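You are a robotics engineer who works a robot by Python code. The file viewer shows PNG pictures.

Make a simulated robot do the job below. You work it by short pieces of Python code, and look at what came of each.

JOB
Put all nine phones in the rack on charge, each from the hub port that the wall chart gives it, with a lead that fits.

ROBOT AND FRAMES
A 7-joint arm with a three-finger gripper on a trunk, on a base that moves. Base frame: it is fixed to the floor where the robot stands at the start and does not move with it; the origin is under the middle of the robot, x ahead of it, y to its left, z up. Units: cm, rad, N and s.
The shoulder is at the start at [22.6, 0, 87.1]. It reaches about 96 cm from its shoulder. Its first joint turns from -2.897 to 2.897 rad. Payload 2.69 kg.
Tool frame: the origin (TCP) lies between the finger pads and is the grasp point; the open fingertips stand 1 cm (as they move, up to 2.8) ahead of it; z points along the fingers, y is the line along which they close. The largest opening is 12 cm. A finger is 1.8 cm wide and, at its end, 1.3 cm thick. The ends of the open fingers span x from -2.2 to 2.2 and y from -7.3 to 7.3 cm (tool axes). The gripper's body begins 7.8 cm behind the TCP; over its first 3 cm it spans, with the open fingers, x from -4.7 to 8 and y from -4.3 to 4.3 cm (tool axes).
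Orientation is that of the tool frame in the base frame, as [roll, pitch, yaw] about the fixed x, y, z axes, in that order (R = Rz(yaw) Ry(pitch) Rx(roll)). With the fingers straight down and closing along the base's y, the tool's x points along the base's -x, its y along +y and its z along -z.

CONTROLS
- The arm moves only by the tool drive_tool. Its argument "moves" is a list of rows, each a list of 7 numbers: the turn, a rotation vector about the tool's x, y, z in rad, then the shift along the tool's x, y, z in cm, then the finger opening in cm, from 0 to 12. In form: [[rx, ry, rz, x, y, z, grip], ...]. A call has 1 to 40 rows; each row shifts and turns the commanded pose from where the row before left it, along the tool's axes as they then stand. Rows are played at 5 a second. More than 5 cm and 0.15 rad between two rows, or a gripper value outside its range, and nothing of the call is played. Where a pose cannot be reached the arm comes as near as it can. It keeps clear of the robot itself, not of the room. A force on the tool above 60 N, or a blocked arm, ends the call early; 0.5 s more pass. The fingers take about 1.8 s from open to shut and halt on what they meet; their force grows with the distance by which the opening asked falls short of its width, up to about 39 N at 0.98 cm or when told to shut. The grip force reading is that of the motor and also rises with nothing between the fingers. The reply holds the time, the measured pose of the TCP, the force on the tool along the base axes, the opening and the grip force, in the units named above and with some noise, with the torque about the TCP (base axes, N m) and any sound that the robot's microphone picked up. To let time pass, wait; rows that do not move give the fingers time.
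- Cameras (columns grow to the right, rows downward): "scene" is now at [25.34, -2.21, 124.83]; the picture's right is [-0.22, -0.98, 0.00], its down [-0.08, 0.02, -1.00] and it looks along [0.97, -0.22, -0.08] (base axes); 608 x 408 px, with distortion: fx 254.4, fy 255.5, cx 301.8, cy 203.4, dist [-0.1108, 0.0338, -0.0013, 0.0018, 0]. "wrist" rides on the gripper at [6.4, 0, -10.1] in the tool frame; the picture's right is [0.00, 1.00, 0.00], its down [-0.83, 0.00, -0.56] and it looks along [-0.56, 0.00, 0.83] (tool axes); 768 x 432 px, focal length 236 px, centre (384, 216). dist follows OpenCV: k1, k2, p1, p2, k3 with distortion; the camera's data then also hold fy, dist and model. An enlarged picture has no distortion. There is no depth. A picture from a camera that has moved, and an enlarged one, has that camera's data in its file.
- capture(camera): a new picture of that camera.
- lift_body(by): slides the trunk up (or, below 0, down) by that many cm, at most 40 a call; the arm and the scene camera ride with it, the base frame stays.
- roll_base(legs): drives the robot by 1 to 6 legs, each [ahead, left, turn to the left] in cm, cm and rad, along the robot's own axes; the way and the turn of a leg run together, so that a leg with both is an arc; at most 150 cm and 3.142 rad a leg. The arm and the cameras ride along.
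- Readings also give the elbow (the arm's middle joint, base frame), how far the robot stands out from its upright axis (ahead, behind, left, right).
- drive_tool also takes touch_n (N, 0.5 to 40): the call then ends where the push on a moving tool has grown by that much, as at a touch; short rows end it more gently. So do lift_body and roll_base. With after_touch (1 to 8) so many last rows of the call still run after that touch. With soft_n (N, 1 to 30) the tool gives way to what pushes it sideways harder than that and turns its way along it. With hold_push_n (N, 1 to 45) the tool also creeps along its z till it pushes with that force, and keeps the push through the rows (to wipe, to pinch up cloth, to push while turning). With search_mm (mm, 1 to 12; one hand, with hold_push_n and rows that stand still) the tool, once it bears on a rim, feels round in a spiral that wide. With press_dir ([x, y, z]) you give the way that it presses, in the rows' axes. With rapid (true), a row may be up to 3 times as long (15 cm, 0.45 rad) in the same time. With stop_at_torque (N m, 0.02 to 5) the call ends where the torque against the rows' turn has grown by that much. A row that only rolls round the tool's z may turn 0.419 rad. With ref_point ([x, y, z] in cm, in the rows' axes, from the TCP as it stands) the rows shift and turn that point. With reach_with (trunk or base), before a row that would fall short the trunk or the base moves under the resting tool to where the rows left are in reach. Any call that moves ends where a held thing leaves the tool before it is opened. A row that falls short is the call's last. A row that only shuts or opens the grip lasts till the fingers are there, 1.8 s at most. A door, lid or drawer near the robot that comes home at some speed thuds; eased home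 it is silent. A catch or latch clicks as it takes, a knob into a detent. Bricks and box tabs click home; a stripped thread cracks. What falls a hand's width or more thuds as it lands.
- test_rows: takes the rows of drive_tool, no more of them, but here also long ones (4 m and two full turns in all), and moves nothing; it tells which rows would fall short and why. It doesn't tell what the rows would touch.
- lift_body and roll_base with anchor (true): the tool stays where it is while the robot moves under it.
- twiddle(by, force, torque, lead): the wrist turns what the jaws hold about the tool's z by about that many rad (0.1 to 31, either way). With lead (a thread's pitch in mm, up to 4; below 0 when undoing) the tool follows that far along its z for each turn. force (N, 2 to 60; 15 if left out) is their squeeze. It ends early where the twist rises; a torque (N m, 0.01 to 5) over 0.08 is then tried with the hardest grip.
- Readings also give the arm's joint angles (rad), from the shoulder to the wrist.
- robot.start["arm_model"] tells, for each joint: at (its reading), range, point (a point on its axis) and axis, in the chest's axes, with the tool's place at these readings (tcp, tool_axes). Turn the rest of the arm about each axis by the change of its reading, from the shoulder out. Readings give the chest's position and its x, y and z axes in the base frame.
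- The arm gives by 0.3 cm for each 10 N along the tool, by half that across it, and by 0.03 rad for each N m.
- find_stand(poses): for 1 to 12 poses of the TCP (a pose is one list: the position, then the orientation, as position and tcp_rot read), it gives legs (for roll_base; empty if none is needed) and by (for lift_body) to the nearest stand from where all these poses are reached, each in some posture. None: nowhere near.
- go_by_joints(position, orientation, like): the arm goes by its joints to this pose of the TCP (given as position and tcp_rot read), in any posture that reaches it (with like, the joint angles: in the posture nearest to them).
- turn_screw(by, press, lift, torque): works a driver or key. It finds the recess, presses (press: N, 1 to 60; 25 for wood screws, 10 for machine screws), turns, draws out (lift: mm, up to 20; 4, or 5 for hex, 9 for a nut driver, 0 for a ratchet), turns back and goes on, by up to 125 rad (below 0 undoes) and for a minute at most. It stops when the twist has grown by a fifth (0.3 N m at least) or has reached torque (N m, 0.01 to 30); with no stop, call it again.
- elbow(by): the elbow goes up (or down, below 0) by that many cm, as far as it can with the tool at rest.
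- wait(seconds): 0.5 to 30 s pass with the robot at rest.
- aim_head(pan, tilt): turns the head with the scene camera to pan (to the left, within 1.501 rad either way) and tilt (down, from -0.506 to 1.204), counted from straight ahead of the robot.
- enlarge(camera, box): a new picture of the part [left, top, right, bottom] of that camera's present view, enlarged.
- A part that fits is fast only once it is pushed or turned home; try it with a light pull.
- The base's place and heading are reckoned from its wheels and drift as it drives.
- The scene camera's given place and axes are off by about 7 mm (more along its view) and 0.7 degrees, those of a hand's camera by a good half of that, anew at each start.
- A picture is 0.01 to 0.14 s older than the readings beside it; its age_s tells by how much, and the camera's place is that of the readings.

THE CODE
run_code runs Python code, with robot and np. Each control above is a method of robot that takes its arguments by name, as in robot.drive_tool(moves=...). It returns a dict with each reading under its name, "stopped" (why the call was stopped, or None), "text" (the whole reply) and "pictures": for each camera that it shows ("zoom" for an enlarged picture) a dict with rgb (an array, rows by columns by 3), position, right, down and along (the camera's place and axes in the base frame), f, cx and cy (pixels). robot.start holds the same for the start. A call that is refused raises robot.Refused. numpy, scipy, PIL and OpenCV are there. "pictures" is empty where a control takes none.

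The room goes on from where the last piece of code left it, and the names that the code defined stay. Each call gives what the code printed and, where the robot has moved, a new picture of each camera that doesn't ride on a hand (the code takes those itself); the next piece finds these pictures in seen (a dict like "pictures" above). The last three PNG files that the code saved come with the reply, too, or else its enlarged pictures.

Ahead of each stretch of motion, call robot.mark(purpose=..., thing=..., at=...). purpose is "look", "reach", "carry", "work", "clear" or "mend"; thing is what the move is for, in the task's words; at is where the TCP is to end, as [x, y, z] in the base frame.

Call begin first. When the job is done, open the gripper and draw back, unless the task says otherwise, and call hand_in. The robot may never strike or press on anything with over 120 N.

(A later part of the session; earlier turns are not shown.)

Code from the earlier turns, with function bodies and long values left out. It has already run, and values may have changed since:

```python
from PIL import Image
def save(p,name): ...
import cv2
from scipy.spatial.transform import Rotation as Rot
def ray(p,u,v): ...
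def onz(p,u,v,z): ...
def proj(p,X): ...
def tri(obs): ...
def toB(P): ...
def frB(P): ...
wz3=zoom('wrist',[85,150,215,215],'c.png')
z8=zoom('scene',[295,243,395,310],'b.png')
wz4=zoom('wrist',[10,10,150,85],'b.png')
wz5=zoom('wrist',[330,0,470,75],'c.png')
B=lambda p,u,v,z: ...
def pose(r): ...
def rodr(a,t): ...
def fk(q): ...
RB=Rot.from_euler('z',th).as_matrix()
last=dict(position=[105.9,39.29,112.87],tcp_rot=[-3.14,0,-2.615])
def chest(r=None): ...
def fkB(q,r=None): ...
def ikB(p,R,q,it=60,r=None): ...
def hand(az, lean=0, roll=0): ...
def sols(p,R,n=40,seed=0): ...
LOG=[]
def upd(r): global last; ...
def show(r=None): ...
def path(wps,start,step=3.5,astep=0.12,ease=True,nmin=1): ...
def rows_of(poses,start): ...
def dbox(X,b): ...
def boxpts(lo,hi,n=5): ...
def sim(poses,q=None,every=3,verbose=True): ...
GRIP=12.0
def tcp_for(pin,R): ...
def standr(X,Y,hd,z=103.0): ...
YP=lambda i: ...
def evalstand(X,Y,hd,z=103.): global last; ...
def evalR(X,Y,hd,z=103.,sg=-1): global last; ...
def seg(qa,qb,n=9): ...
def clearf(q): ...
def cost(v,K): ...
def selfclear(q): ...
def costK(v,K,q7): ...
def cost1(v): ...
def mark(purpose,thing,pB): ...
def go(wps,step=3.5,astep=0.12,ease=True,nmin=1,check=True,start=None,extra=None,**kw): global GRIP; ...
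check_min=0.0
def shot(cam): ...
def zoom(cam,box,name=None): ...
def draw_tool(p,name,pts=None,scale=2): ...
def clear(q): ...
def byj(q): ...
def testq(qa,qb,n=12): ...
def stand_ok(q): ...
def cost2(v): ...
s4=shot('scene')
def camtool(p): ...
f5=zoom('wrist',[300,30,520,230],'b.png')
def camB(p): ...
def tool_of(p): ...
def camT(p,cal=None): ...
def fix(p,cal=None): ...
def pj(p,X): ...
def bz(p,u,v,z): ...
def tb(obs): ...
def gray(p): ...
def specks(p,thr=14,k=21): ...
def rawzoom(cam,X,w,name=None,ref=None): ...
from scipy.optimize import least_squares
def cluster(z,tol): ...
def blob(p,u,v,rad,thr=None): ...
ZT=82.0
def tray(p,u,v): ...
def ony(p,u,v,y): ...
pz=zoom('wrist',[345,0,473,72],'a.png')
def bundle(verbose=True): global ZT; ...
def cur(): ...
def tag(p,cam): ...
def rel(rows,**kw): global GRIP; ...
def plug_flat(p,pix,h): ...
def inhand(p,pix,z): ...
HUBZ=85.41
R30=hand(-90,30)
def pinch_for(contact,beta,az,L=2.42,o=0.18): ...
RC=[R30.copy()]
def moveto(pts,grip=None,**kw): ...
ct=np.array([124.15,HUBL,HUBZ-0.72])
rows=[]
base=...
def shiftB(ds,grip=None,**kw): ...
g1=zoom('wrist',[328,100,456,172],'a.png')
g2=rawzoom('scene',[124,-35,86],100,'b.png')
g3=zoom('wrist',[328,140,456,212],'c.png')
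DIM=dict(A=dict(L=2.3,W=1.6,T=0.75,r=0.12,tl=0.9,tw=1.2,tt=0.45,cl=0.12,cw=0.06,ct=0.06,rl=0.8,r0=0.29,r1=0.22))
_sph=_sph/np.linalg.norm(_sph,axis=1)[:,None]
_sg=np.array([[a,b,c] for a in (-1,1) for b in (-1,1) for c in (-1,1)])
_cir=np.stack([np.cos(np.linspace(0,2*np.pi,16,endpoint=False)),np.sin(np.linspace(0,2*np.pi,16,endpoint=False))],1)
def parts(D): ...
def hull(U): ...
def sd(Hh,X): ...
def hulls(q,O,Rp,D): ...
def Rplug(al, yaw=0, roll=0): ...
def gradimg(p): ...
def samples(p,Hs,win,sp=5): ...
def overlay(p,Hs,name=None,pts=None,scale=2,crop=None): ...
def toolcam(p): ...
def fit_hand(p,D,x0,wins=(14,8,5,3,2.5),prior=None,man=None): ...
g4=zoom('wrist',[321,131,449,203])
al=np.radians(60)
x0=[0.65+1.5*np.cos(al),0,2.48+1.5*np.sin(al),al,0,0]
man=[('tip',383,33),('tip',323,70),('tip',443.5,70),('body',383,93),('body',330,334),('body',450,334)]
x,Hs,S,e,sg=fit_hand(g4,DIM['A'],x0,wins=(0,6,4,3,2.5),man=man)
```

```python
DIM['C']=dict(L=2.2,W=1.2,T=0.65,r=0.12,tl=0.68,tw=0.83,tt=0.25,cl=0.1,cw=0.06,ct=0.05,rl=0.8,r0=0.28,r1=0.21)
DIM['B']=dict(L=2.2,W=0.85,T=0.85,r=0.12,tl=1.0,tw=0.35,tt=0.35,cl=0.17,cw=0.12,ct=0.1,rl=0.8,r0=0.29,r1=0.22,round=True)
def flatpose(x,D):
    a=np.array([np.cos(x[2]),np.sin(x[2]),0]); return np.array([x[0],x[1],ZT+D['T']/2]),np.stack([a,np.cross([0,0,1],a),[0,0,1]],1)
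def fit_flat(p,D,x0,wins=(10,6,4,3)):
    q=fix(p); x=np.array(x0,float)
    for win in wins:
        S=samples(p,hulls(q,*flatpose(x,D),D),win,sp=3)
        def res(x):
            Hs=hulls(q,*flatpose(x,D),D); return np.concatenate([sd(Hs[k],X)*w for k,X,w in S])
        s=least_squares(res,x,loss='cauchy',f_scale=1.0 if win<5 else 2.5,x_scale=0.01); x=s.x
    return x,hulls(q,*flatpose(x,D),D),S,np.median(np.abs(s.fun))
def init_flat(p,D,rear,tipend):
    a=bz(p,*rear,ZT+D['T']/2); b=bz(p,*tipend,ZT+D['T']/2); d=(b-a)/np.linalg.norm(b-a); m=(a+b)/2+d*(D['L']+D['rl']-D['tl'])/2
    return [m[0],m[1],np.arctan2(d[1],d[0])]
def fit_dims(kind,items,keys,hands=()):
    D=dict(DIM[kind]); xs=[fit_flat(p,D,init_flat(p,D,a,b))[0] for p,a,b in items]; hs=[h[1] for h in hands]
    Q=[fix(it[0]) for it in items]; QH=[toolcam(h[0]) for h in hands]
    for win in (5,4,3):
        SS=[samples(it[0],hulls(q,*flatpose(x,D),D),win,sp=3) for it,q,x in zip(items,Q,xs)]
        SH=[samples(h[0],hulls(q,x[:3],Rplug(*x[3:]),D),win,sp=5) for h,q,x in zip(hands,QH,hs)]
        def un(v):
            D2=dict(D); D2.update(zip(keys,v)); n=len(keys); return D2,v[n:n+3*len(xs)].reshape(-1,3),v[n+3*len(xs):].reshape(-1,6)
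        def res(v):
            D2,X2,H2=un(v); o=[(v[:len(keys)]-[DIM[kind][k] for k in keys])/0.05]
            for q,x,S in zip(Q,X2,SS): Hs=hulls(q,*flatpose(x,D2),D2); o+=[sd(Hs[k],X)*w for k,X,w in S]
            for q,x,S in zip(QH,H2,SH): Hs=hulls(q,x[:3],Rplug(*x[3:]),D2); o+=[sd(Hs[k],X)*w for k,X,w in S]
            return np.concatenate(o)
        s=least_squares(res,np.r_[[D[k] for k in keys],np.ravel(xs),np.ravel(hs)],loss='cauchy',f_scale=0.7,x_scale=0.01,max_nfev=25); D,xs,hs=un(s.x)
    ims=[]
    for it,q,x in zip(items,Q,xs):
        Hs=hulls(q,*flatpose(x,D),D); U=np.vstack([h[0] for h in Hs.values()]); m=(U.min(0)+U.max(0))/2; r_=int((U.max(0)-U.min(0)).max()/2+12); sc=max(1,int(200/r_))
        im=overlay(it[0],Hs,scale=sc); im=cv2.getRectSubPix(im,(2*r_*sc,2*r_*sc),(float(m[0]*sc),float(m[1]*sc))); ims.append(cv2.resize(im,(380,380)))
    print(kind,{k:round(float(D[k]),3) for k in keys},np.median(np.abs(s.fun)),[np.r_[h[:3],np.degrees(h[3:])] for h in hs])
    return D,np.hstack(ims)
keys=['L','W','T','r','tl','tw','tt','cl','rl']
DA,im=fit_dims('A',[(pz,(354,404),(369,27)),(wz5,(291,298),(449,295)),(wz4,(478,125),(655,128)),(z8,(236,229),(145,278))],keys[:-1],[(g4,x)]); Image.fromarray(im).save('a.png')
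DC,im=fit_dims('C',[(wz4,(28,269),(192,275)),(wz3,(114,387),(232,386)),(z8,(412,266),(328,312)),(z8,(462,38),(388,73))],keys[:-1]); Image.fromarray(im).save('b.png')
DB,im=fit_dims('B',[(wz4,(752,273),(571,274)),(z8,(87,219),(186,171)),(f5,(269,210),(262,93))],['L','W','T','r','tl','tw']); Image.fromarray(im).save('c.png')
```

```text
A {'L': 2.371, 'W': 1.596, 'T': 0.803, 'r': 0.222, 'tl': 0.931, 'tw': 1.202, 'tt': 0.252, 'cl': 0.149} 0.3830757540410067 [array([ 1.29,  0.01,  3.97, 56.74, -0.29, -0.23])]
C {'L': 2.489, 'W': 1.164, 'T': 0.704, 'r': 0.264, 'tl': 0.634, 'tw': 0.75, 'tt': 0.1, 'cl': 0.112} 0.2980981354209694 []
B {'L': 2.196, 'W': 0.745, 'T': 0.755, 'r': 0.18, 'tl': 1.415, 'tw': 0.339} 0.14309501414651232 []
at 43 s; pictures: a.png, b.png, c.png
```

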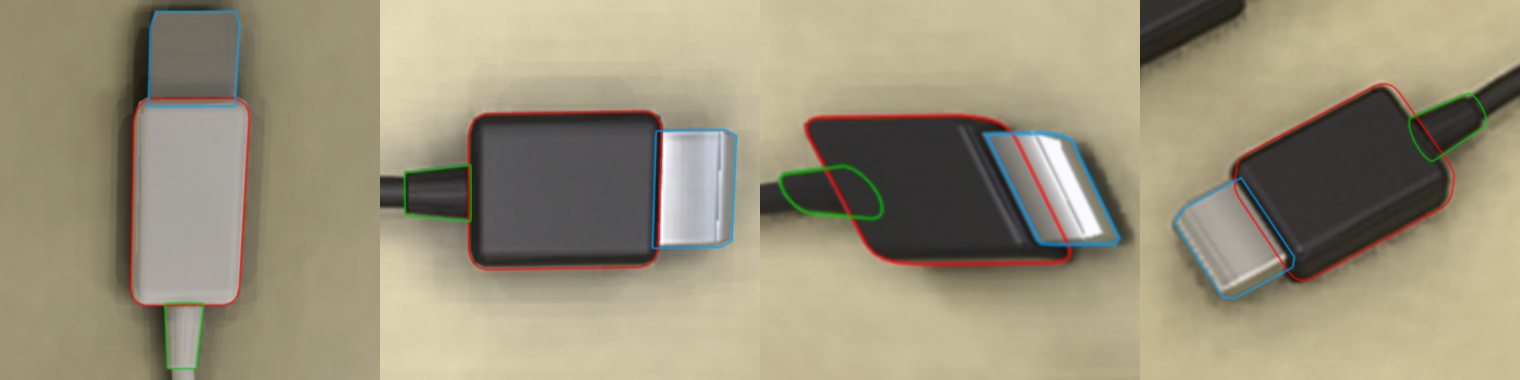

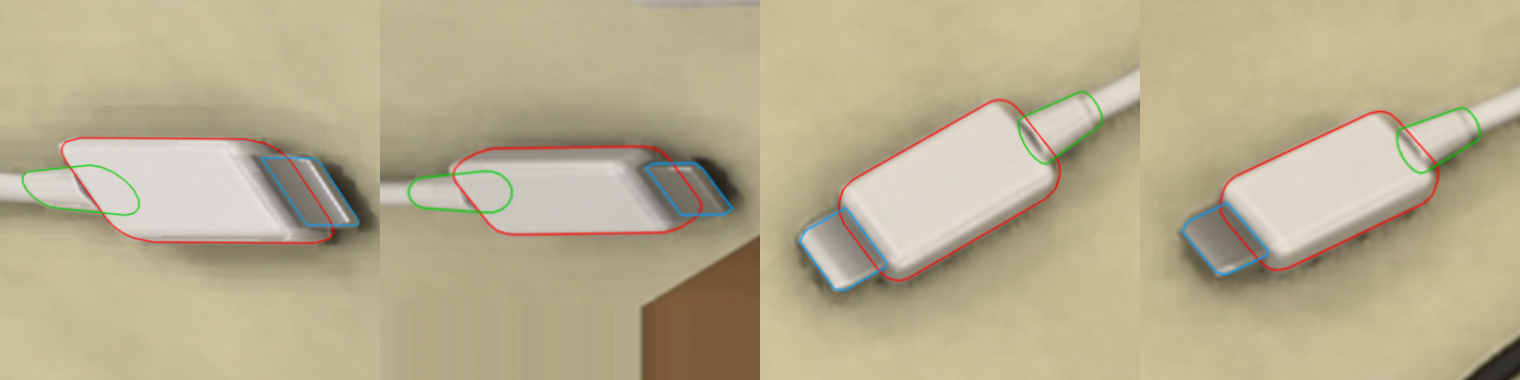

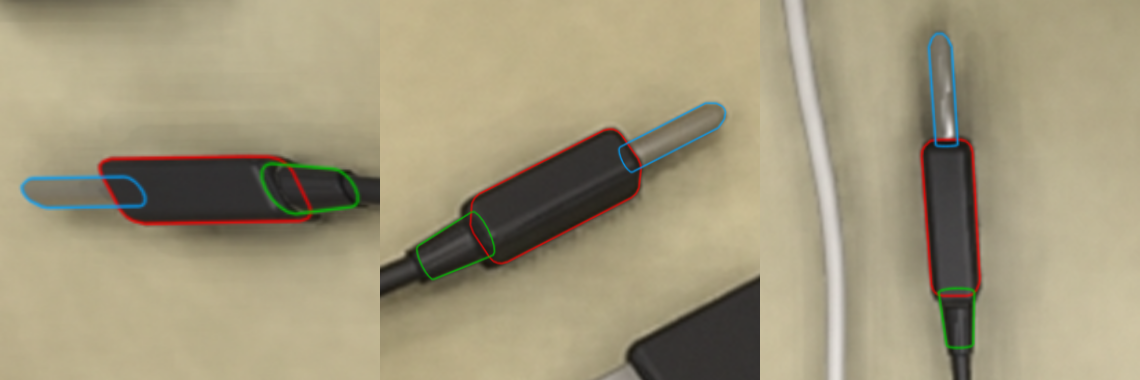

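```python
DIM['A'].update(L=2.37,T=0.8,r=0.19,cl=0.14); DIM['C'].update(L=2.4,W=1.18,T=0.65,r=0.17,tl=0.65,tw=0.8); DIM['B'].update(L=2.2,W=0.75,T=0.75,r=0.16,tl=1.4,tw=0.35,tt=0.35)
def edge_samples(p,Hh,win,sp=4):
    far=hull(np.array([[-900,-900],[-899,-900],[-900,-899.]])); return [s for s in samples(p,dict(body=Hh,rel=far),win,sp) if s[0]=='body'][0][1:]
def rectpts(c,yaw,w,h,rnd=False):
    d=np.array([[1,1],[1,-1],[-1,-1],[-1,1]])*[w/2,h/2]
    if rnd: t=np.linspace(0,2*np.pi,32,endpoint=False); d=np.c_[np.cos(t),np.sin(t)]*w/2
    cs,sn=np.cos(yaw),np.sin(yaw); return np.array(c)+np.c_[d[:,0]*cs-d[:,1]*sn,d[:,0]*sn+d[:,1]*cs,0*d[:,0]]
def fit_port(p,uv,z,w,h,free_size=False,wins=(4,3,2),rnd=False,zsig=0.06,yaw0=0.0):
    q=fix(p); x=np.r_[bz(p,*uv,z),yaw0,w,h]
    for win in wins:
        X,wt=edge_samples(p,hull(proj(q,rectpts(x[:3],*x[3:],rnd))),win,3)
        def res(x): return np.r_[sd(hull(proj(q,rectpts(x[:3],*x[3:],rnd))),X)*wt*0.5,(x[2]-z)/(0.001 if free_size else zsig),(x[3]-yaw0)/0.02,(x[4:]-[w,h])/(0.2 if free_size else 0.004)]
        s=least_squares(res,x,loss='soft_l1',f_scale=0.5,x_scale=0.01); x=s.x
    return x,hull(proj(q,rectpts(x[:3],*x[3:],rnd))),X
x,Hs,S,e,sg=fit_hand(g4,DIM['A'],x,wins=(4,3,2.5)); print(x[:3],np.degrees(x[3:]),e); XA=x.copy()
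xo,Ho,Xo=fit_port(g1,(324,167),HUBZ,1.44,0.69,True,wins=(3,2,2)); xi,Hi,Xi=fit_port(g1,(324,167),HUBZ,1.31,0.56,True,wins=(3,2,2)); print(xo,np.degrees(xo[3]),xi,np.degrees(xi[3]))
overlay(g1,dict(o=Ho,i=Hi),'a.png',[Xo,Xi],scale=4,crop=(230,120,430,290))
P0,R0=cur(); Rp=R0@Rplug(*XA[3:]); tip=P0+R0@XA[:3]+Rp[:,0]*0.9; print('tip',tip,'axis',Rp[:,0],'w',Rp[:,1],'d',xi[:3]-tip)
overlay(g2,hulls(fix(g2),P0+R0@XA[:3],Rp,DIM['A'])|dict(p=hull(pj(g2,rectpts(xi[:3],0,1.31,.56)))),'b.png',scale=6,crop=(270,120,430,240))
```

```text
[1.24 0.01 4.05] [58.31 -0.32 -0.02] 0.3221261637542976
[124.2  -35.31  85.41   0.01   1.41   0.65] 0.32804765491321586 [124.24 -35.27  85.41   0.01   1.33   0.57] 0.3427820024479375
tip [124.06 -35.12  86.13] axis [ 0.01 -0.03 -1.  ] w [-1.    0.   -0.01] d [ 0.18 -0.14 -0.72]
at 43 s; pictures: a.png, b.png
```

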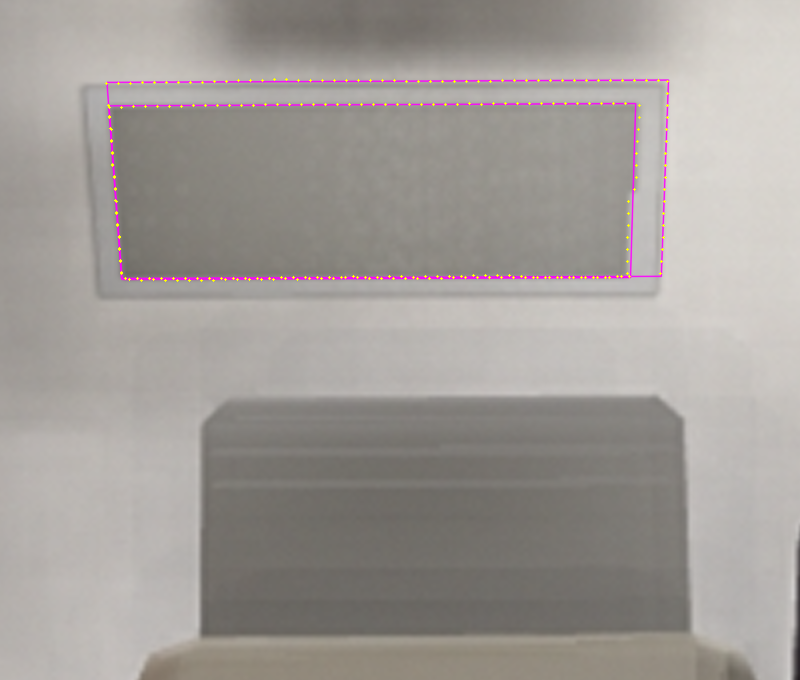

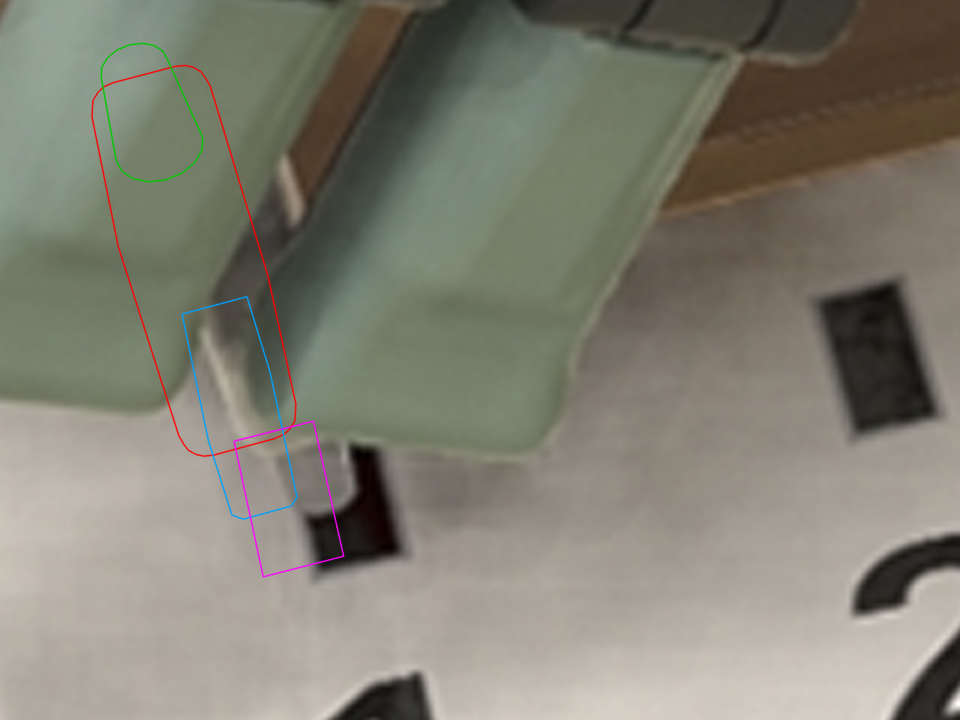

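```python
for L in LOG[-6:]:
    print(L['time'],toB(L['position']),np.array(L['tcp_rot']),fkB(np.array(L['joint angles']),L)[0],L['chest position'],L['robot x, y, heading'])
print(cur()[0],bz(g2,327.5,201.7,HUBZ), bz(g2,416,179,HUBZ),[tool_of(p)[0] for p in (g1,g3,g4)])
s5=shot('scene'); print(s5['position'],s4['position'],s5['along'],s4['along'])
g5=zoom('wrist',[250,0,520,152],'a.png')
```

```text
29.9 [ 97.82 -97.99  84.78] [ 3.14  0.   -1.04] [ 97.68 -98.11  84.88] [76.09, 6.77, 103.07] [65.29, 0.77, 0.528]
30.8 [ 97.71 -98.12  85.  ] [ 3.14  0.   -1.04] [ 97.72 -98.15  84.97] [76.1, 6.77, 103.08] [65.29, 0.77, 0.528]
36.8 [124.34 -31.04  87.95] [-3.14  0.52 -1.04] [124.41 -31.04  88.03] [76.09, 6.77, 103.03] [65.29, 0.77, 0.528]
38.2 [124.03 -32.05  89.21] [-3.14  0.53 -1.04] [124.05 -32.01  89.23] [76.09, 6.78, 103.04] [65.29, 0.77, 0.528]
41.2 [124.24 -33.24  89.64] [-3.14  0.52 -1.04] [124.16 -33.27  89.7 ] [76.08, 6.78, 103.04] [65.29, 0.77, 0.528]
43.2 [123.97 -36.05  91.1 ] [-3.14  0.52 -1.04] [123.97 -36.19  90.99] [76.09, 6.76, 103.04] [65.29, 0.77, 0.528]
[124.02 -36.03  91.15] [124.15 -35.67  85.41] [124.16 -39.46  85.41] [array([124.02, -36.03,  91.15]), array([124.02, -36.03,  91.15]), array([124.02, -36.03,  91.15])]
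[ 87.46  10.04 134.3 ] [ 87.48  10.04 134.33] [ 0.73  0.14 -0.67] [ 0.73  0.14 -0.67]
at 43 s; pictures: a.png
```

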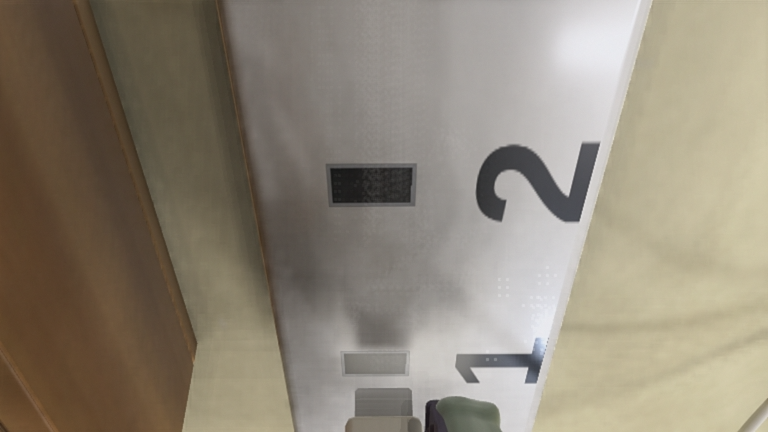

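```python
x2,_,_=fit_port(g5,(372,185),HUBZ,1.33,0.57,True,wins=(3,2,2)); print(x2,x2[:3]-xi[:3])
def turn_about(point,Rw,shift,n=2,grip=None,**kw):
    """rotate the hand by bench-frame rotation Rw about point and shift, in n rows"""
    P0,R0=cur(); rv=Rot.from_matrix(Rw).as_rotvec(); ps=[]
    for t in np.arange(1,n+1)/n:
        Rt_=Rot.from_rotvec(rv*t).as_matrix(); ps.append((point+Rt_@(P0-point)+np.array(shift)*t,Rt_@R0,GRIP if grip is None else grip))
    RC[0]=Rw@RC[0]
    return rel(rows_of(ps,(P0,R0)),**kw)
def align_rot(Rp,yaw_port=0.006,rnd=False):
    a=Rp[:,0]; v=np.cross(a,[0,0,-1.]); R1=Rot.from_rotvec(v/max(np.linalg.norm(v),1e-9)*np.arctan2(np.linalg.norm(v),-a[2])).as_matrix()
    if rnd: return R1
    w=R1@Rp[:,1]; e=(yaw_port-np.arctan2(w[1],w[0])+np.pi/2)%np.pi-np.pi/2
    return Rot.from_euler('z',e).as_matrix()@R1
Rw=align_rot(Rp); print(np.degrees(Rot.from_matrix(Rw).as_rotvec()))
d=xi[:3]-tip+[0,0,0.3]; print(d)
r=turn_about(tip,Rw,d,3)
g1=zoom('wrist',[321,100,449,172],'a.png'); g2=rawzoom('scene',[124,-35,86],100); g4=zoom('wrist',[321,131,449,203]); g5=zoom('wrist',[250,0,520,152])
overlay(g2,{},'b.png',scale=6,crop=(270,120,430,240));
```

```text
[124.26 -39.08  85.41   0.01   1.32   0.56] [ 0.02 -3.81 -0.  ]
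[1.92 0.75 0.56]
[ 0.18 -0.14 -0.42]
t 44.3 pB [124.22 -36.37  90.47] x [ 0.   -0.85 -0.53] z [-0.01  0.53 -0.85] F [-0.18  0.69 -0.2 ] T [-0.03  0.03  0.02] open 1.64 gf 22.5 stop None
   q [ 1.26  1.79 -1.54  1.85 -0.86  1.26  2.06] elbow [ 92.38 -65.64 111.  ] chestz 103.04
at 44 s; pictures: scene, a.png, b.png
```

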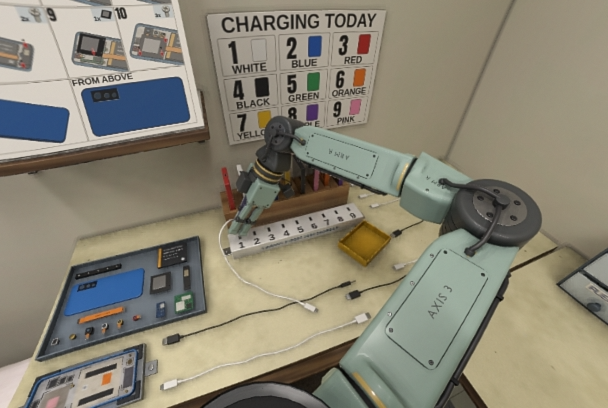

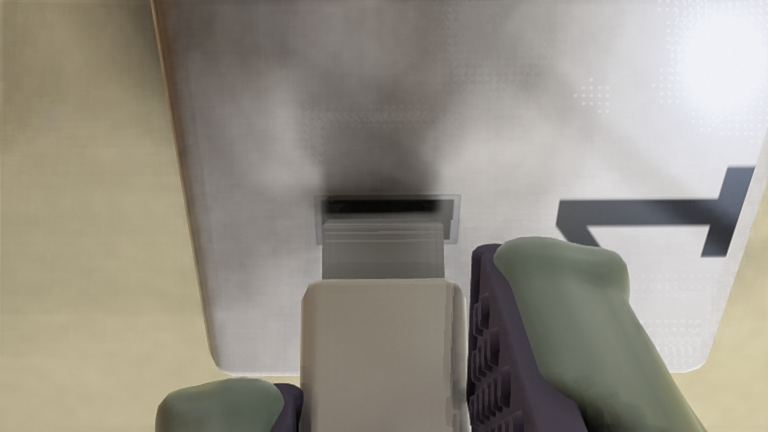

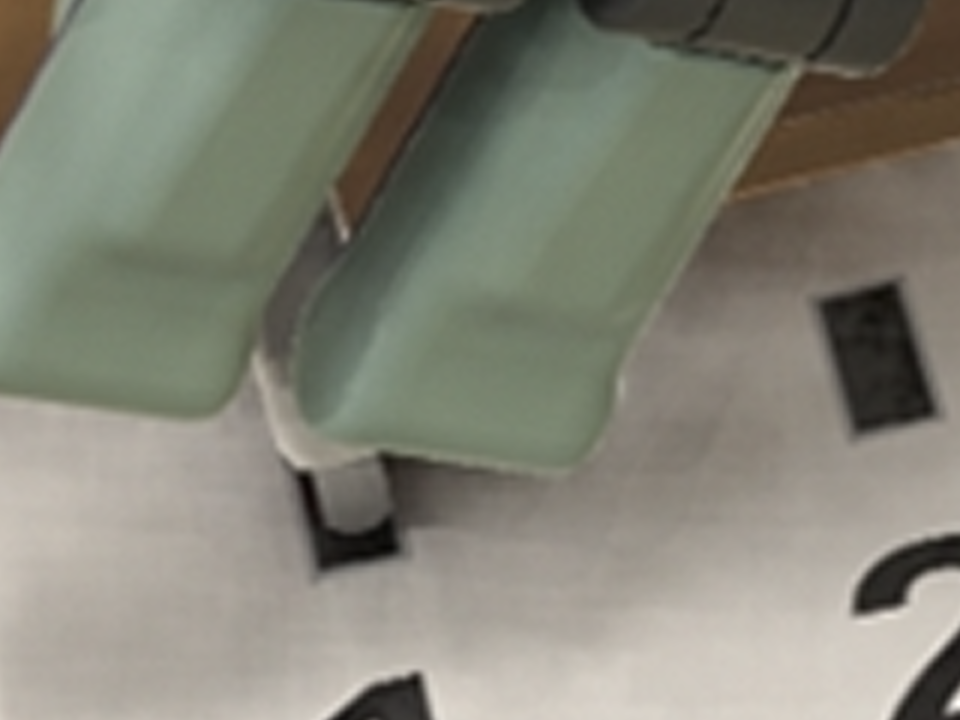

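```python
XA,Hs,S,e,sg=fit_hand(g4,DIM['A'],XA,wins=(4,3,2.5)); print(XA[:3],np.degrees(XA[3:]),e)
P0,R0=cur(); Rp=R0@Rplug(*XA[3:]); tip=P0+R0@XA[:3]+Rp[:,0]*0.9
print(bz(g1,387.5,199.5,HUBZ),bz(g1,321,238,HUBZ),bz(g1,454,238,HUBZ))
uv=pj(g5,[tip[0],tip[1]-3.8,HUBZ]); x2,H2,X2=fit_port(g5,uv,HUBZ,1.325,0.565,wins=(8,4,2,2)); print(x2,x2[:3]+[-0.02,3.8,0]-tip, Rp[:,0],Rp[:,1])
overlay(g5,dict(p=H2),'a.png',[X2],scale=3,crop=(280,140,480,432))
print(np.array([fkB(np.array(last['joint angles']))[0],toB(last['position']),P0]), 'F1 corner z above shoulder',(R0@(np.array([2.2,0,2.8])-XA[:3]))[2])
```

```text
[1.24 0.01 4.06] [57.93 -0.28 -0.65] 0.426706942878688
[124.1  -35.65  85.41] [124.78 -35.12  85.41] [123.41 -35.11  85.41]
[124.14 -39.12  85.37   0.     1.32   0.56] [-0.03 -0.02 -0.1 ] [-0.01 -0.01 -1.  ] [-1.   -0.02  0.01]
[[124.32 -36.49  90.44]
 [124.28 -36.41  90.43]
 [124.22 -36.37  90.47]] F1 corner z above shoulder 0.5621288696001732
at 44 s; pictures: a.png
```

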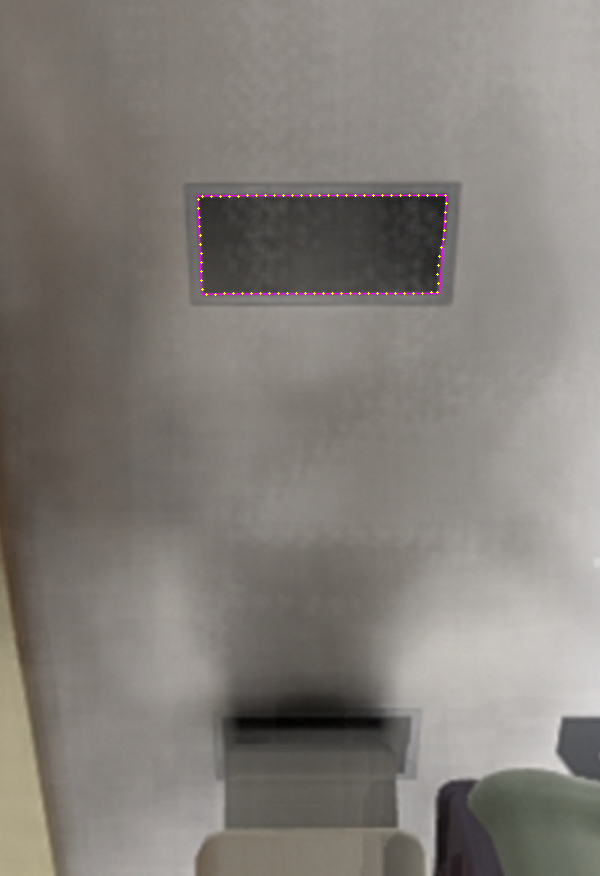

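```python
mark('work','press the big plug into port 1',cur()[0]+[0,0,-1.0])
r=shiftB([[-0.03,0.02,-0.1]]+[[0,0,-0.15]]*9,touch_n=14); print(r['text'])
g1=zoom('wrist',[321,100,449,172],'a.png'); g2=rawzoom('scene',[124,-35,86],100); g4=zoom('wrist',[321,131,449,203],'c.png')
overlay(g2,{},'b.png',scale=6,crop=(270,120,430,240));
```

```text
t 46.6 pB [124.2  -36.42  89.4 ] x [ 0.   -0.85 -0.53] z [-0.01  0.53 -0.85] F [-0.28  0.51 10.8 ] T [ 0.1  -0.   -0.03] open 1.64 gf 23.3 stop None
   q [ 1.26  1.77 -1.56  1.86 -0.88  1.24  2.05] elbow [ 92.57 -65.51 110.44] chestz 103.06
time: 46.6
position: [125.66, 31.95, 89.44]
tcp_rot: [3.132, 0.56, -1.038]
wrist_force: [-0.5, 0.3, 10.8]
torque: [0.09, 0.05, -0.03]
opening: 1.64
grip_force: 23.3
joint angles: [1.265, 1.775, -1.562, 1.859, -0.876, 1.241, 2.053]
elbow: [113.04, -9.16, 110.44]
joints allow a turn about the tool's z of: [1.222, -5.236]
trunk travel left (down, up): [-60.8, 0.5]
robot x, y, heading: [65.29, 0.77, 0.528]
stands out: [73.3, 30.6, 30.6, 39.8]
chest position: [76.07, 6.78, 103.06]
chest axes: [[0.8654, 0.5011, 0.0008], [-0.5011, 0.8654, -0.0001], [-0.0007, -0.0003, 1.0]]
head pan, tilt: [-0.332, 0.738]
heard: snap
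at 47 s; pictures: scene, a.png, c.png, b.png
```

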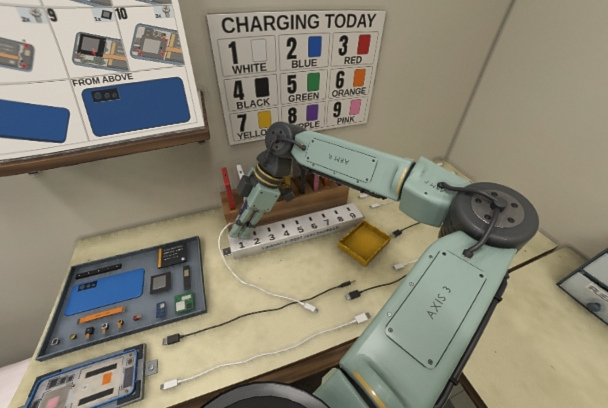

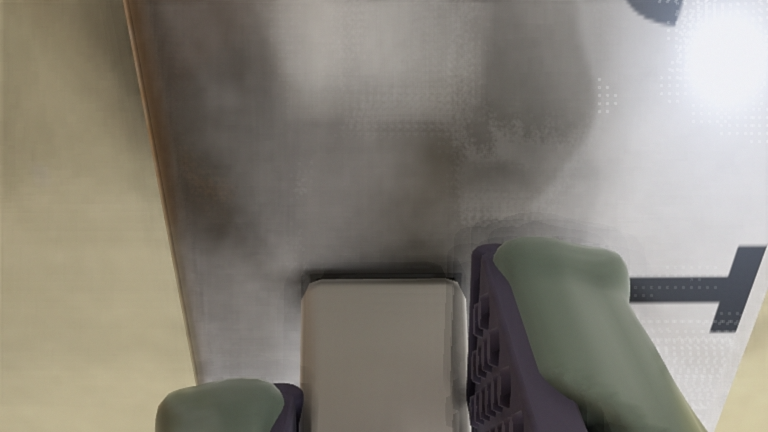

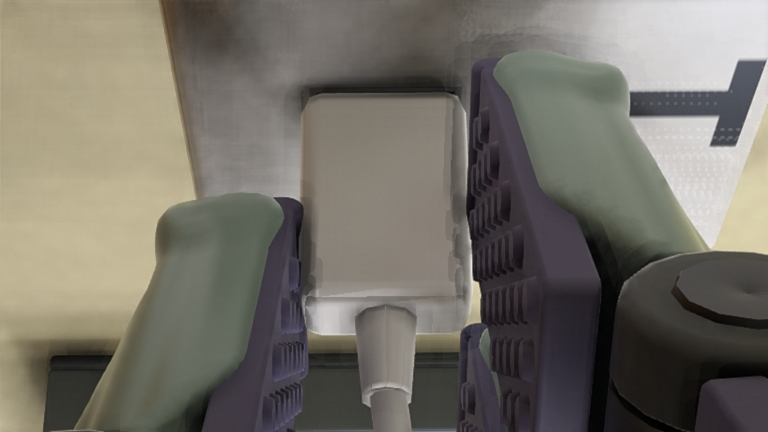

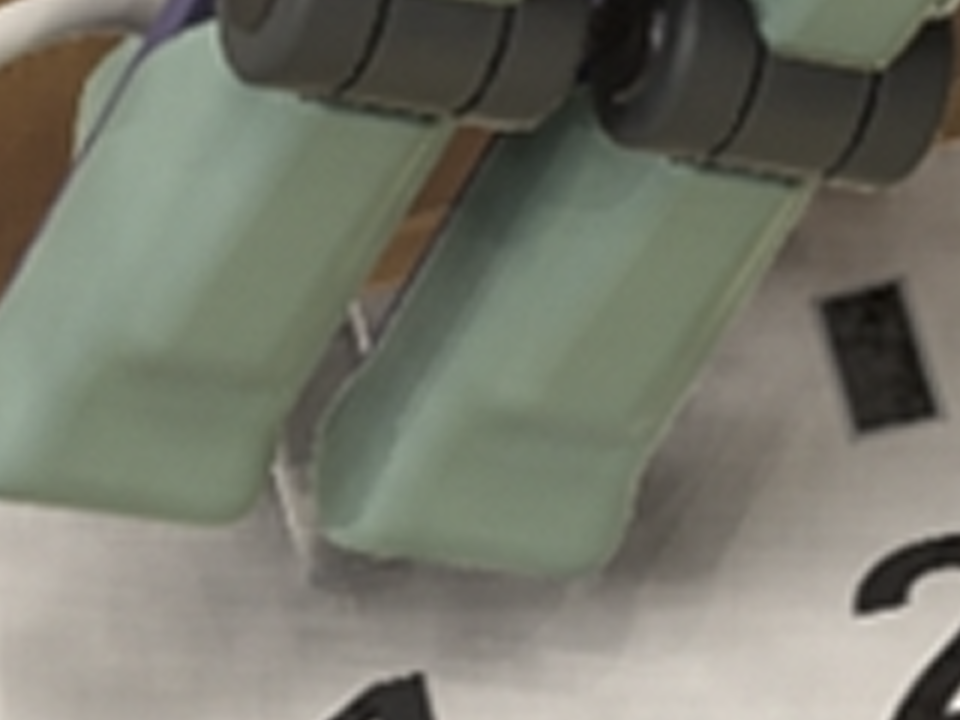

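```python
mark('work','light pull on the plug in port 1',cur()[0]+[0,0,0.1])
r=shiftB([[0,0,0.25],[0,0,0.15],[0,0,0],[0,0,0]]); print([l for l in r['text'].split('\n') if 'heard' in l or 'mean' in l])
g1=zoom('wrist',[321,131,449,203],'a.png')
```

```text
t 47.4 pB [124.25 -36.44  89.44] x [ 0.   -0.85 -0.53] z [-0.01  0.53 -0.85] F [ 0.37  0.83 -0.1 ] T [ 0.04 -0.03 -0.03] open 1.64 gf 22.4 stop None
   q [ 1.26  1.78 -1.56  1.86 -0.88  1.24  2.05] elbow [ 92.42 -65.54 110.71] chestz 103.04
['mean force: [0.02, 0.96, 1.26]']
at 47 s; pictures: scene, a.png
```

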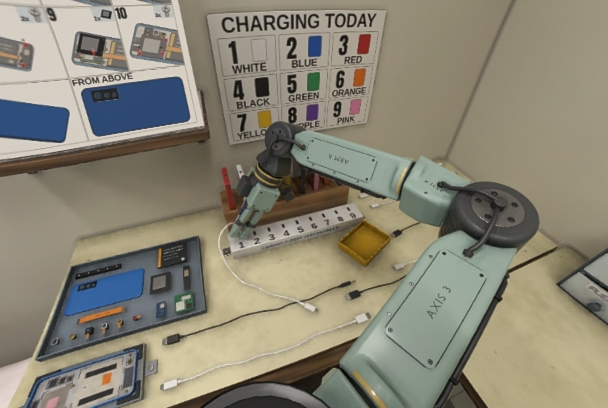

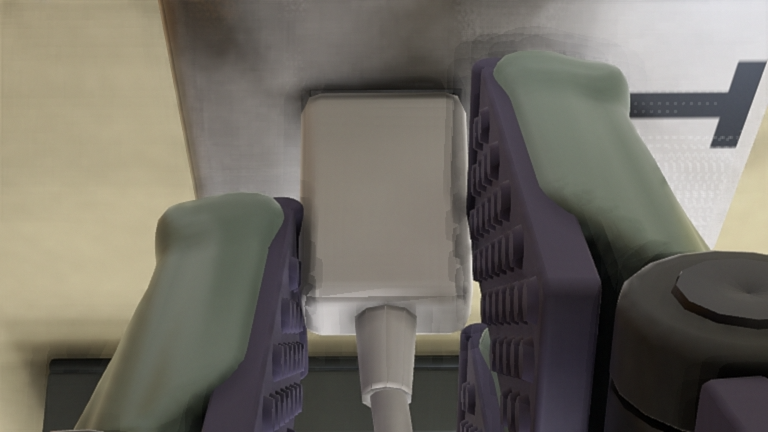

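```python
r=shiftB([[0,0,0.11],[0,0,0],[0,0,0]]); F=RB.T@np.array(r['wrist_force'])
g1=zoom('wrist',[321,131,449,203],'a.png')
if F[2]<-1.5:
    mark('clear','plug in port 1',cur()[0]+[-6,-4,7])
    r=shiftB([[0,0,-0.08],[0,0,0]],grip=3.0)
    P0,R0=cur()
    r=go([(P0+[0,-1.5,3],R0),(P0+[-5,-4,7],hand(-90,25))])
    g2=rawzoom('scene',[115,-36,86],170,'b.png')
```

```text
t 48.1 pB [124.11 -36.48  89.44] x [ 0.   -0.85 -0.52] z [-0.01  0.52 -0.85] F [-0.91 -0.16 -2.8 ] T [ 0.   -0.01  0.  ] open 1.64 gf 22.7 stop None
   q [ 1.26  1.78 -1.56  1.86 -0.88  1.24  2.06] elbow [ 92.66 -65.67 110.74] chestz 103.01
t 49.1 pB [124.12 -36.48  89.44] x [ 0.   -0.85 -0.52] z [-0.01  0.52 -0.85] F [-0.34  0.2   0.6 ] T [ 0.02 -0.01  0.01] open 2.99 gf 0.1 stop None
   q [ 1.26  1.78 -1.56  1.86 -0.88  1.24  2.06] elbow [ 92.66 -65.67 110.74] chestz 103.02
rows 6 sim [ 1.44  1.92 -1.41  1.95 -0.81  1.37  2.07] (1.4, 'body', 'phones', 0) | every row is in reach
t 50.7 pB [119.34 -40.44  96.45] x [ 0.   -0.91 -0.42] z [ 0.01  0.42 -0.91] F [-0.21  0.82  0.5 ] T [0. 0. 0.] open 2.99 gf 0.1 stop None
   q [ 1.44  1.91 -1.41  1.95 -0.82  1.37  2.08] elbow [ 86.99 -65.93 115.87] chestz 103.14
at 51 s; pictures: scene, a.png, b.png
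```

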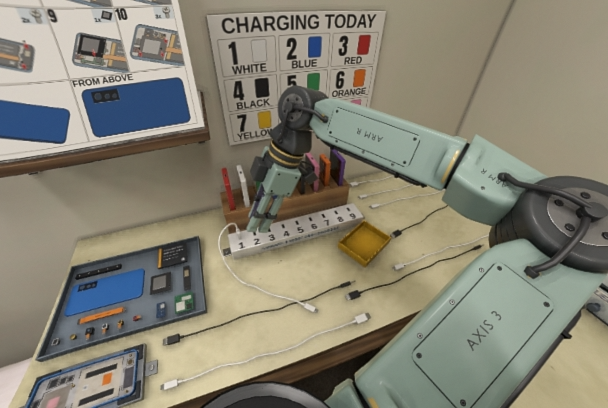

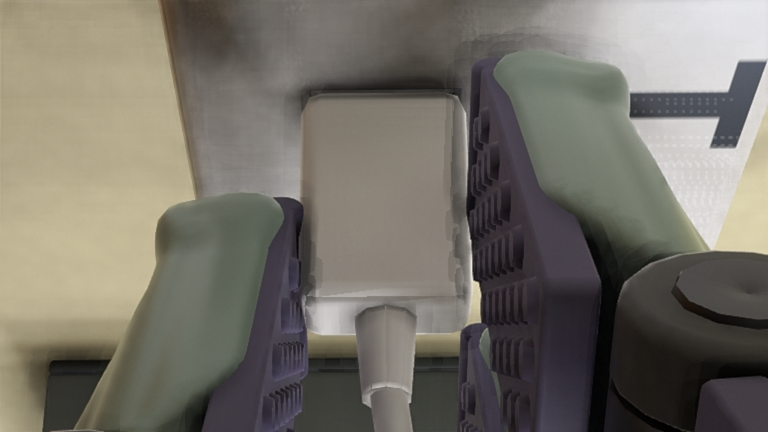

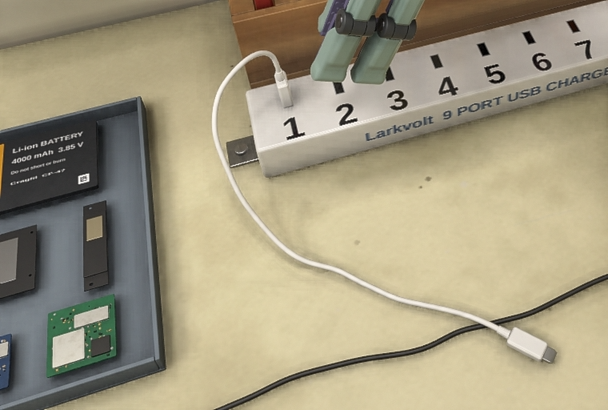

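```python
ZT=81.97
def go(wps,step=3.5,astep=0.12,ease=True,nmin=1,check=True,extra=None,dry=False,**kw):
    global GRIP
    p0,Rm=cur()
    e=Rot.from_matrix(Rm@RC[0].T).as_rotvec(); R0=Rot.from_rotvec(e*(0.4 if np.linalg.norm(e)<0.03 else 1)).as_matrix()@RC[0]
    st=(p0,R0,GRIP)
    W=[]; g=GRIP
    for w in wps: g=w[2] if len(w)>2 else g; W.append((np.array(w[0],float),w[1],g))
    ps=path(W,st,step,astep,ease,nmin); rows=rows_of(ps,st)
    if extra: rows+=extra
    if check:
        q,w=sim(ps,verbose=False); t=robot.test_rows(moves=rows[:40])['text']
        print('rows',len(rows),'sim',q,w,'|',t)
        if dry: return ps
        if 'every row is in reach' not in t or w[0]<check_min: raise Exception('check failed')
    for i in range(0,len(rows),40):
        r=upd(robot.drive_tool(moves=rows[i:i+40],**kw))
        if r['stopped']: break
    GRIP=rows[-1][6]; RC[0]=W[-1][1].copy() if not r['stopped'] else cur()[1]; show(r); heard(r); return r
def heard(r):
    h=[l for l in r['text'].split('\n') if 'heard' in l]
    if h: print('  ',h)
    return h
def rel(rows,**kw):
    global GRIP
    r=upd(robot.drive_tool(moves=[[float(x) for x in w] for w in rows],**kw)); GRIP=rows[-1][6]; show(r); heard(r); return r
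RC[0]=hand(-90,25)
def crop_overlay(p,Hs,name=None,size=420,pts=None):
    U=np.vstack([h[0] for h in Hs.values()]); m=(U.min(0)+U.max(0))/2; r_=int((U.max(0)-U.min(0)).max()/2*1.25+14); sc=max(1,int(size/2/r_)+1)
    im=overlay(p,Hs,scale=sc,pts=pts); im=cv2.getRectSubPix(im,(2*r_*sc,2*r_*sc),(float(m[0]*sc),float(m[1]*sc))); im=cv2.resize(im,(size,size),interpolation=cv2.INTER_AREA)
    if name: Image.fromarray(im).save(name)
    return im
def score_flat(p,q,x,D):
    Hs=hulls(q,*flatpose(x,D),D); S=samples(p,Hs,2.5,sp=3); return sum((w*np.exp(-0.5*(sd(Hs[k],X)/1.0)**2)).sum() for k,X,w in S)
def locate(cam,kind,x0,name='a.png',search=0.6):
    D=DIM[kind]; x0=np.array(x0,float); a=np.array([np.cos(x0[2]),np.sin(x0[2])]); ctr=np.r_[x0[:2]-a*1.1,ZT+0.4]
    ref=shot(cam); dist=np.linalg.norm(ctr-camT(ref)[0]); w=100 if cam=='scene' else float(np.clip(236*6.0/dist*768/432,128,300))
    p=rawzoom(cam,ctr,w,ref=ref); q=fix(p); k=p['f']/dist*0.17; best=[]
    for dx,dy in [(0,0)]+[(search*0.55*np.cos(t),search*0.55*np.sin(t)) for t in np.arange(6)*np.pi/3]:
        try:
            x,Hs,S,e=fit_flat(p,D,x0+[dx,dy,0],wins=(max(6,min(16,k*1.6)),max(4,min(8,k*0.8)),4,3)); best.append((score_flat(p,q,x,D),x,Hs,e))
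        except Exception as ex: pass
    best.sort(key=lambda b:-b[0]); s,x,Hs,e=best[0]; print(cam,kind,x[:2],np.degrees(x[2]).round(1),'res',round(e,2),'scores',[round(b[0]) for b in best])
    crop_overlay(p,Hs,name); return x,p
REAR=0.0
def grasp_pose(x,kind,h=0.0,roll=0):
    R=hand(np.degrees(x[2]),0,roll); a=R[:,0]; pin=np.r_[x[:2],ZT+0.05+h]-a*(DIM[kind]['L']+REAR); return pin-R@np.array([0,0,2.8]),R
s5=shot('scene'); X=bz(s5,367,318.5,82.4); print(X)
xw,p=locate('scene','A',[X[0],X[1],-np.pi/2])
```

```text
[ 96.32 -56.55  82.4 ]
scene A [ 96.73 -56.52] -90.0 res 0.7 scores [74, 74, 74, 73, 26, 26, 26]
at 51 s; pictures: a.png
```

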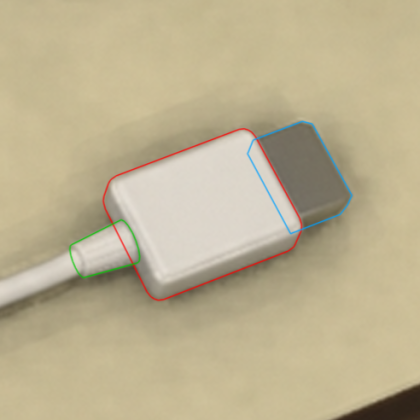

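```python
def approach(x,kind,via=(),thing='plug',roll=0,h=0.6,op=None,**kw):
    p,R=grasp_pose(x,kind,h,roll); mark('reach',thing,p-[0,0,h]); op=op or DIM[kind]['W']+1.4
    r=go(list(via)+[(p+[0,0,4.5],R,op),(p,R,op)],**kw)
    return locate('wrist',kind,x,'a.png')[0]
xw=approach(xw,'A',[([106,-49,95],hand(-90,10))],'big plug of the white lead for port 2')
```

```text
rows 12 sim [ 2.17  1.86 -1.44  2.54 -1.3   1.41  1.92] (7.9, 'body', 'shelf', 0) | every row is in reach
t 54.1 pB [ 96.67 -53.96  85.31] x [ 0. -1.  0.] z [-0. -0. -1.] F [ 0.   -0.58 -0.7 ] T [0.   0.   0.02] open 2.99 gf 0.0 stop None
   q [ 2.09  1.45 -1.32  2.54 -1.43  1.81  2.02] elbow [ 63.46 -65.8   99.61] chestz 103.24
wrist A [ 96.79 -56.36] -89.8 res 0.39 scores [207, 207, 179, 129, 128, 104, 96]
at 54 s; pictures: scene, a.png
```

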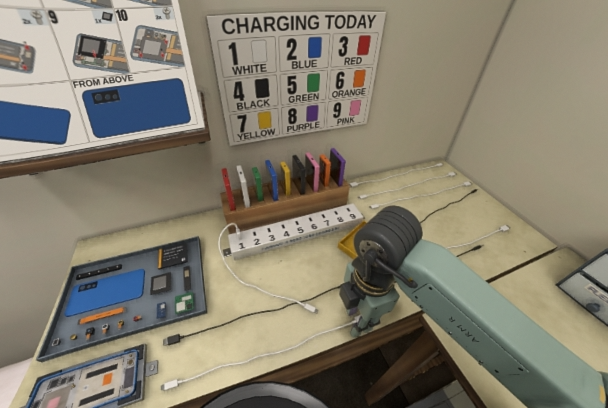

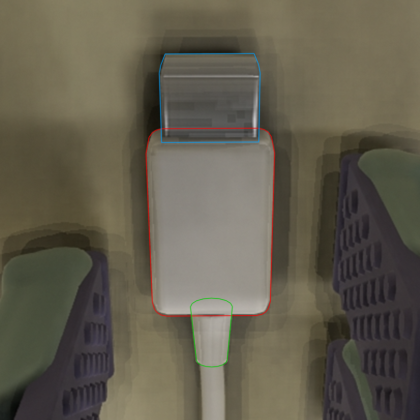

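```python
LIGHT=dict(A=1.3,C=0.88,B=0.45)
def grab(x,kind,roll=0):
    p,R=grasp_pose(x,kind,0,roll); P0,R0=cur(); d=R0.T@(p-P0); op=GRIP
    ez=Rot.from_matrix(R0.T@R).as_rotvec(); ez=ez*(np.abs(ez)>0.012); dn=R0.T@np.array([0,0,-1.]); dz=d@dn; lat=d-dz*dn
    print('grab corr',lat,round(dz,2),np.degrees(ez))
    n=max(2,int(np.ceil(np.linalg.norm(ez)/0.1)))
    rows=[[*(ez/n),*((lat+dn*max(0,dz-0.3))/n),op]]*n+[[0,0,0,*(dn*0.12),op]]*6+[[0,0,0,*(-dn*0.07),(op+LIGHT[kind])/2],[0,0,0,0,0,0,LIGHT[kind]],[0,0,0,0,0,0,LIGHT[kind]]]
    RC[0]=RC[0]@Rot.from_rotvec(ez).as_matrix()
    r=rel(rows,touch_n=2.0,after_touch=3)
    return inhand_fit(kind,[DIM[kind]['L']+REAR,0,2.85-DIM[kind]['T']/2,0,0,0],prior=[0.3,0.06,0.06,0.02,0.05,0.03])
def inhand_fit(kind,x0,name='b.png',prior=None,spread=0.15,dal=0.0):
    D=DIM[kind]; x0=np.array(x0,float); ref=shot('wrist'); q=toolcam(ref); U=np.vstack([proj(q,x0[:3]+V@Rplug(*x0[3:]).T) for V in parts(D).values()]); m=(U.min(0)+U.max(0))/2
    h=max(72,(U.max(0)-U.min(0))[1]+14); w=h*768/432; p=zoom('wrist',[m[0]-w/2,m[1]-h/2,m[0]+w/2,m[1]+h/2]); q=toolcam(p); best=[]
    for du in (0,-spread,spread):
      for da in ((0,) if not dal else (0,-dal,dal)):
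        xx=x0.copy(); xx[:3]+=du*q['down']; xx[3]+=da
        try:
            x,Hs,S,e,sg=fit_hand(p,D,xx,wins=(12,7,4,2.5),prior=prior); S2=samples(p,Hs,2.5); sc=sum((w_*np.exp(-0.5*(sd(Hs[k],X)/0.8)**2)).sum() for k,X,w_ in S2); best.append((sc,x,Hs,e,S))
        except Exception as ex: pass
    best.sort(key=lambda b:-b[0]); sc,x,Hs,e,S=best[0]
    print('in hand',kind,x[:3],np.degrees(x[3:]),'res',round(e,2),[(round(b[0]),round(np.degrees(b[1][3]),1)) for b in best[:6]])
    crop_overlay(p,Hs,name,size=640); global PH; PH=p
    return x
XH=grab(xw,'A')
```

```text
grab corr [ 0.03 -0.11 -0.  ] 0.49 [ 0. -0. -0.]
t 57.2 pB [ 96.58 -54.16  84.9 ] x [ 0. -1.  0.] z [-0. -0. -1.] F [0.19 0.12 0.5 ] T [ 0.01  0.02 -0.03] open 1.61 gf 9.9 stop None
   q [ 2.09  1.41 -1.32  2.54 -1.46  1.85  2.01] elbow [ 64.05 -65.41  98.32] chestz 103.19
in hand A [2.22 0.01 2.59] [ 0.46 -0.1  -0.61] res 0.35 [(148, np.float64(0.5)), (148, np.float64(0.4)), (130, np.float64(8.5))]
at 57 s; pictures: scene, b.png
```

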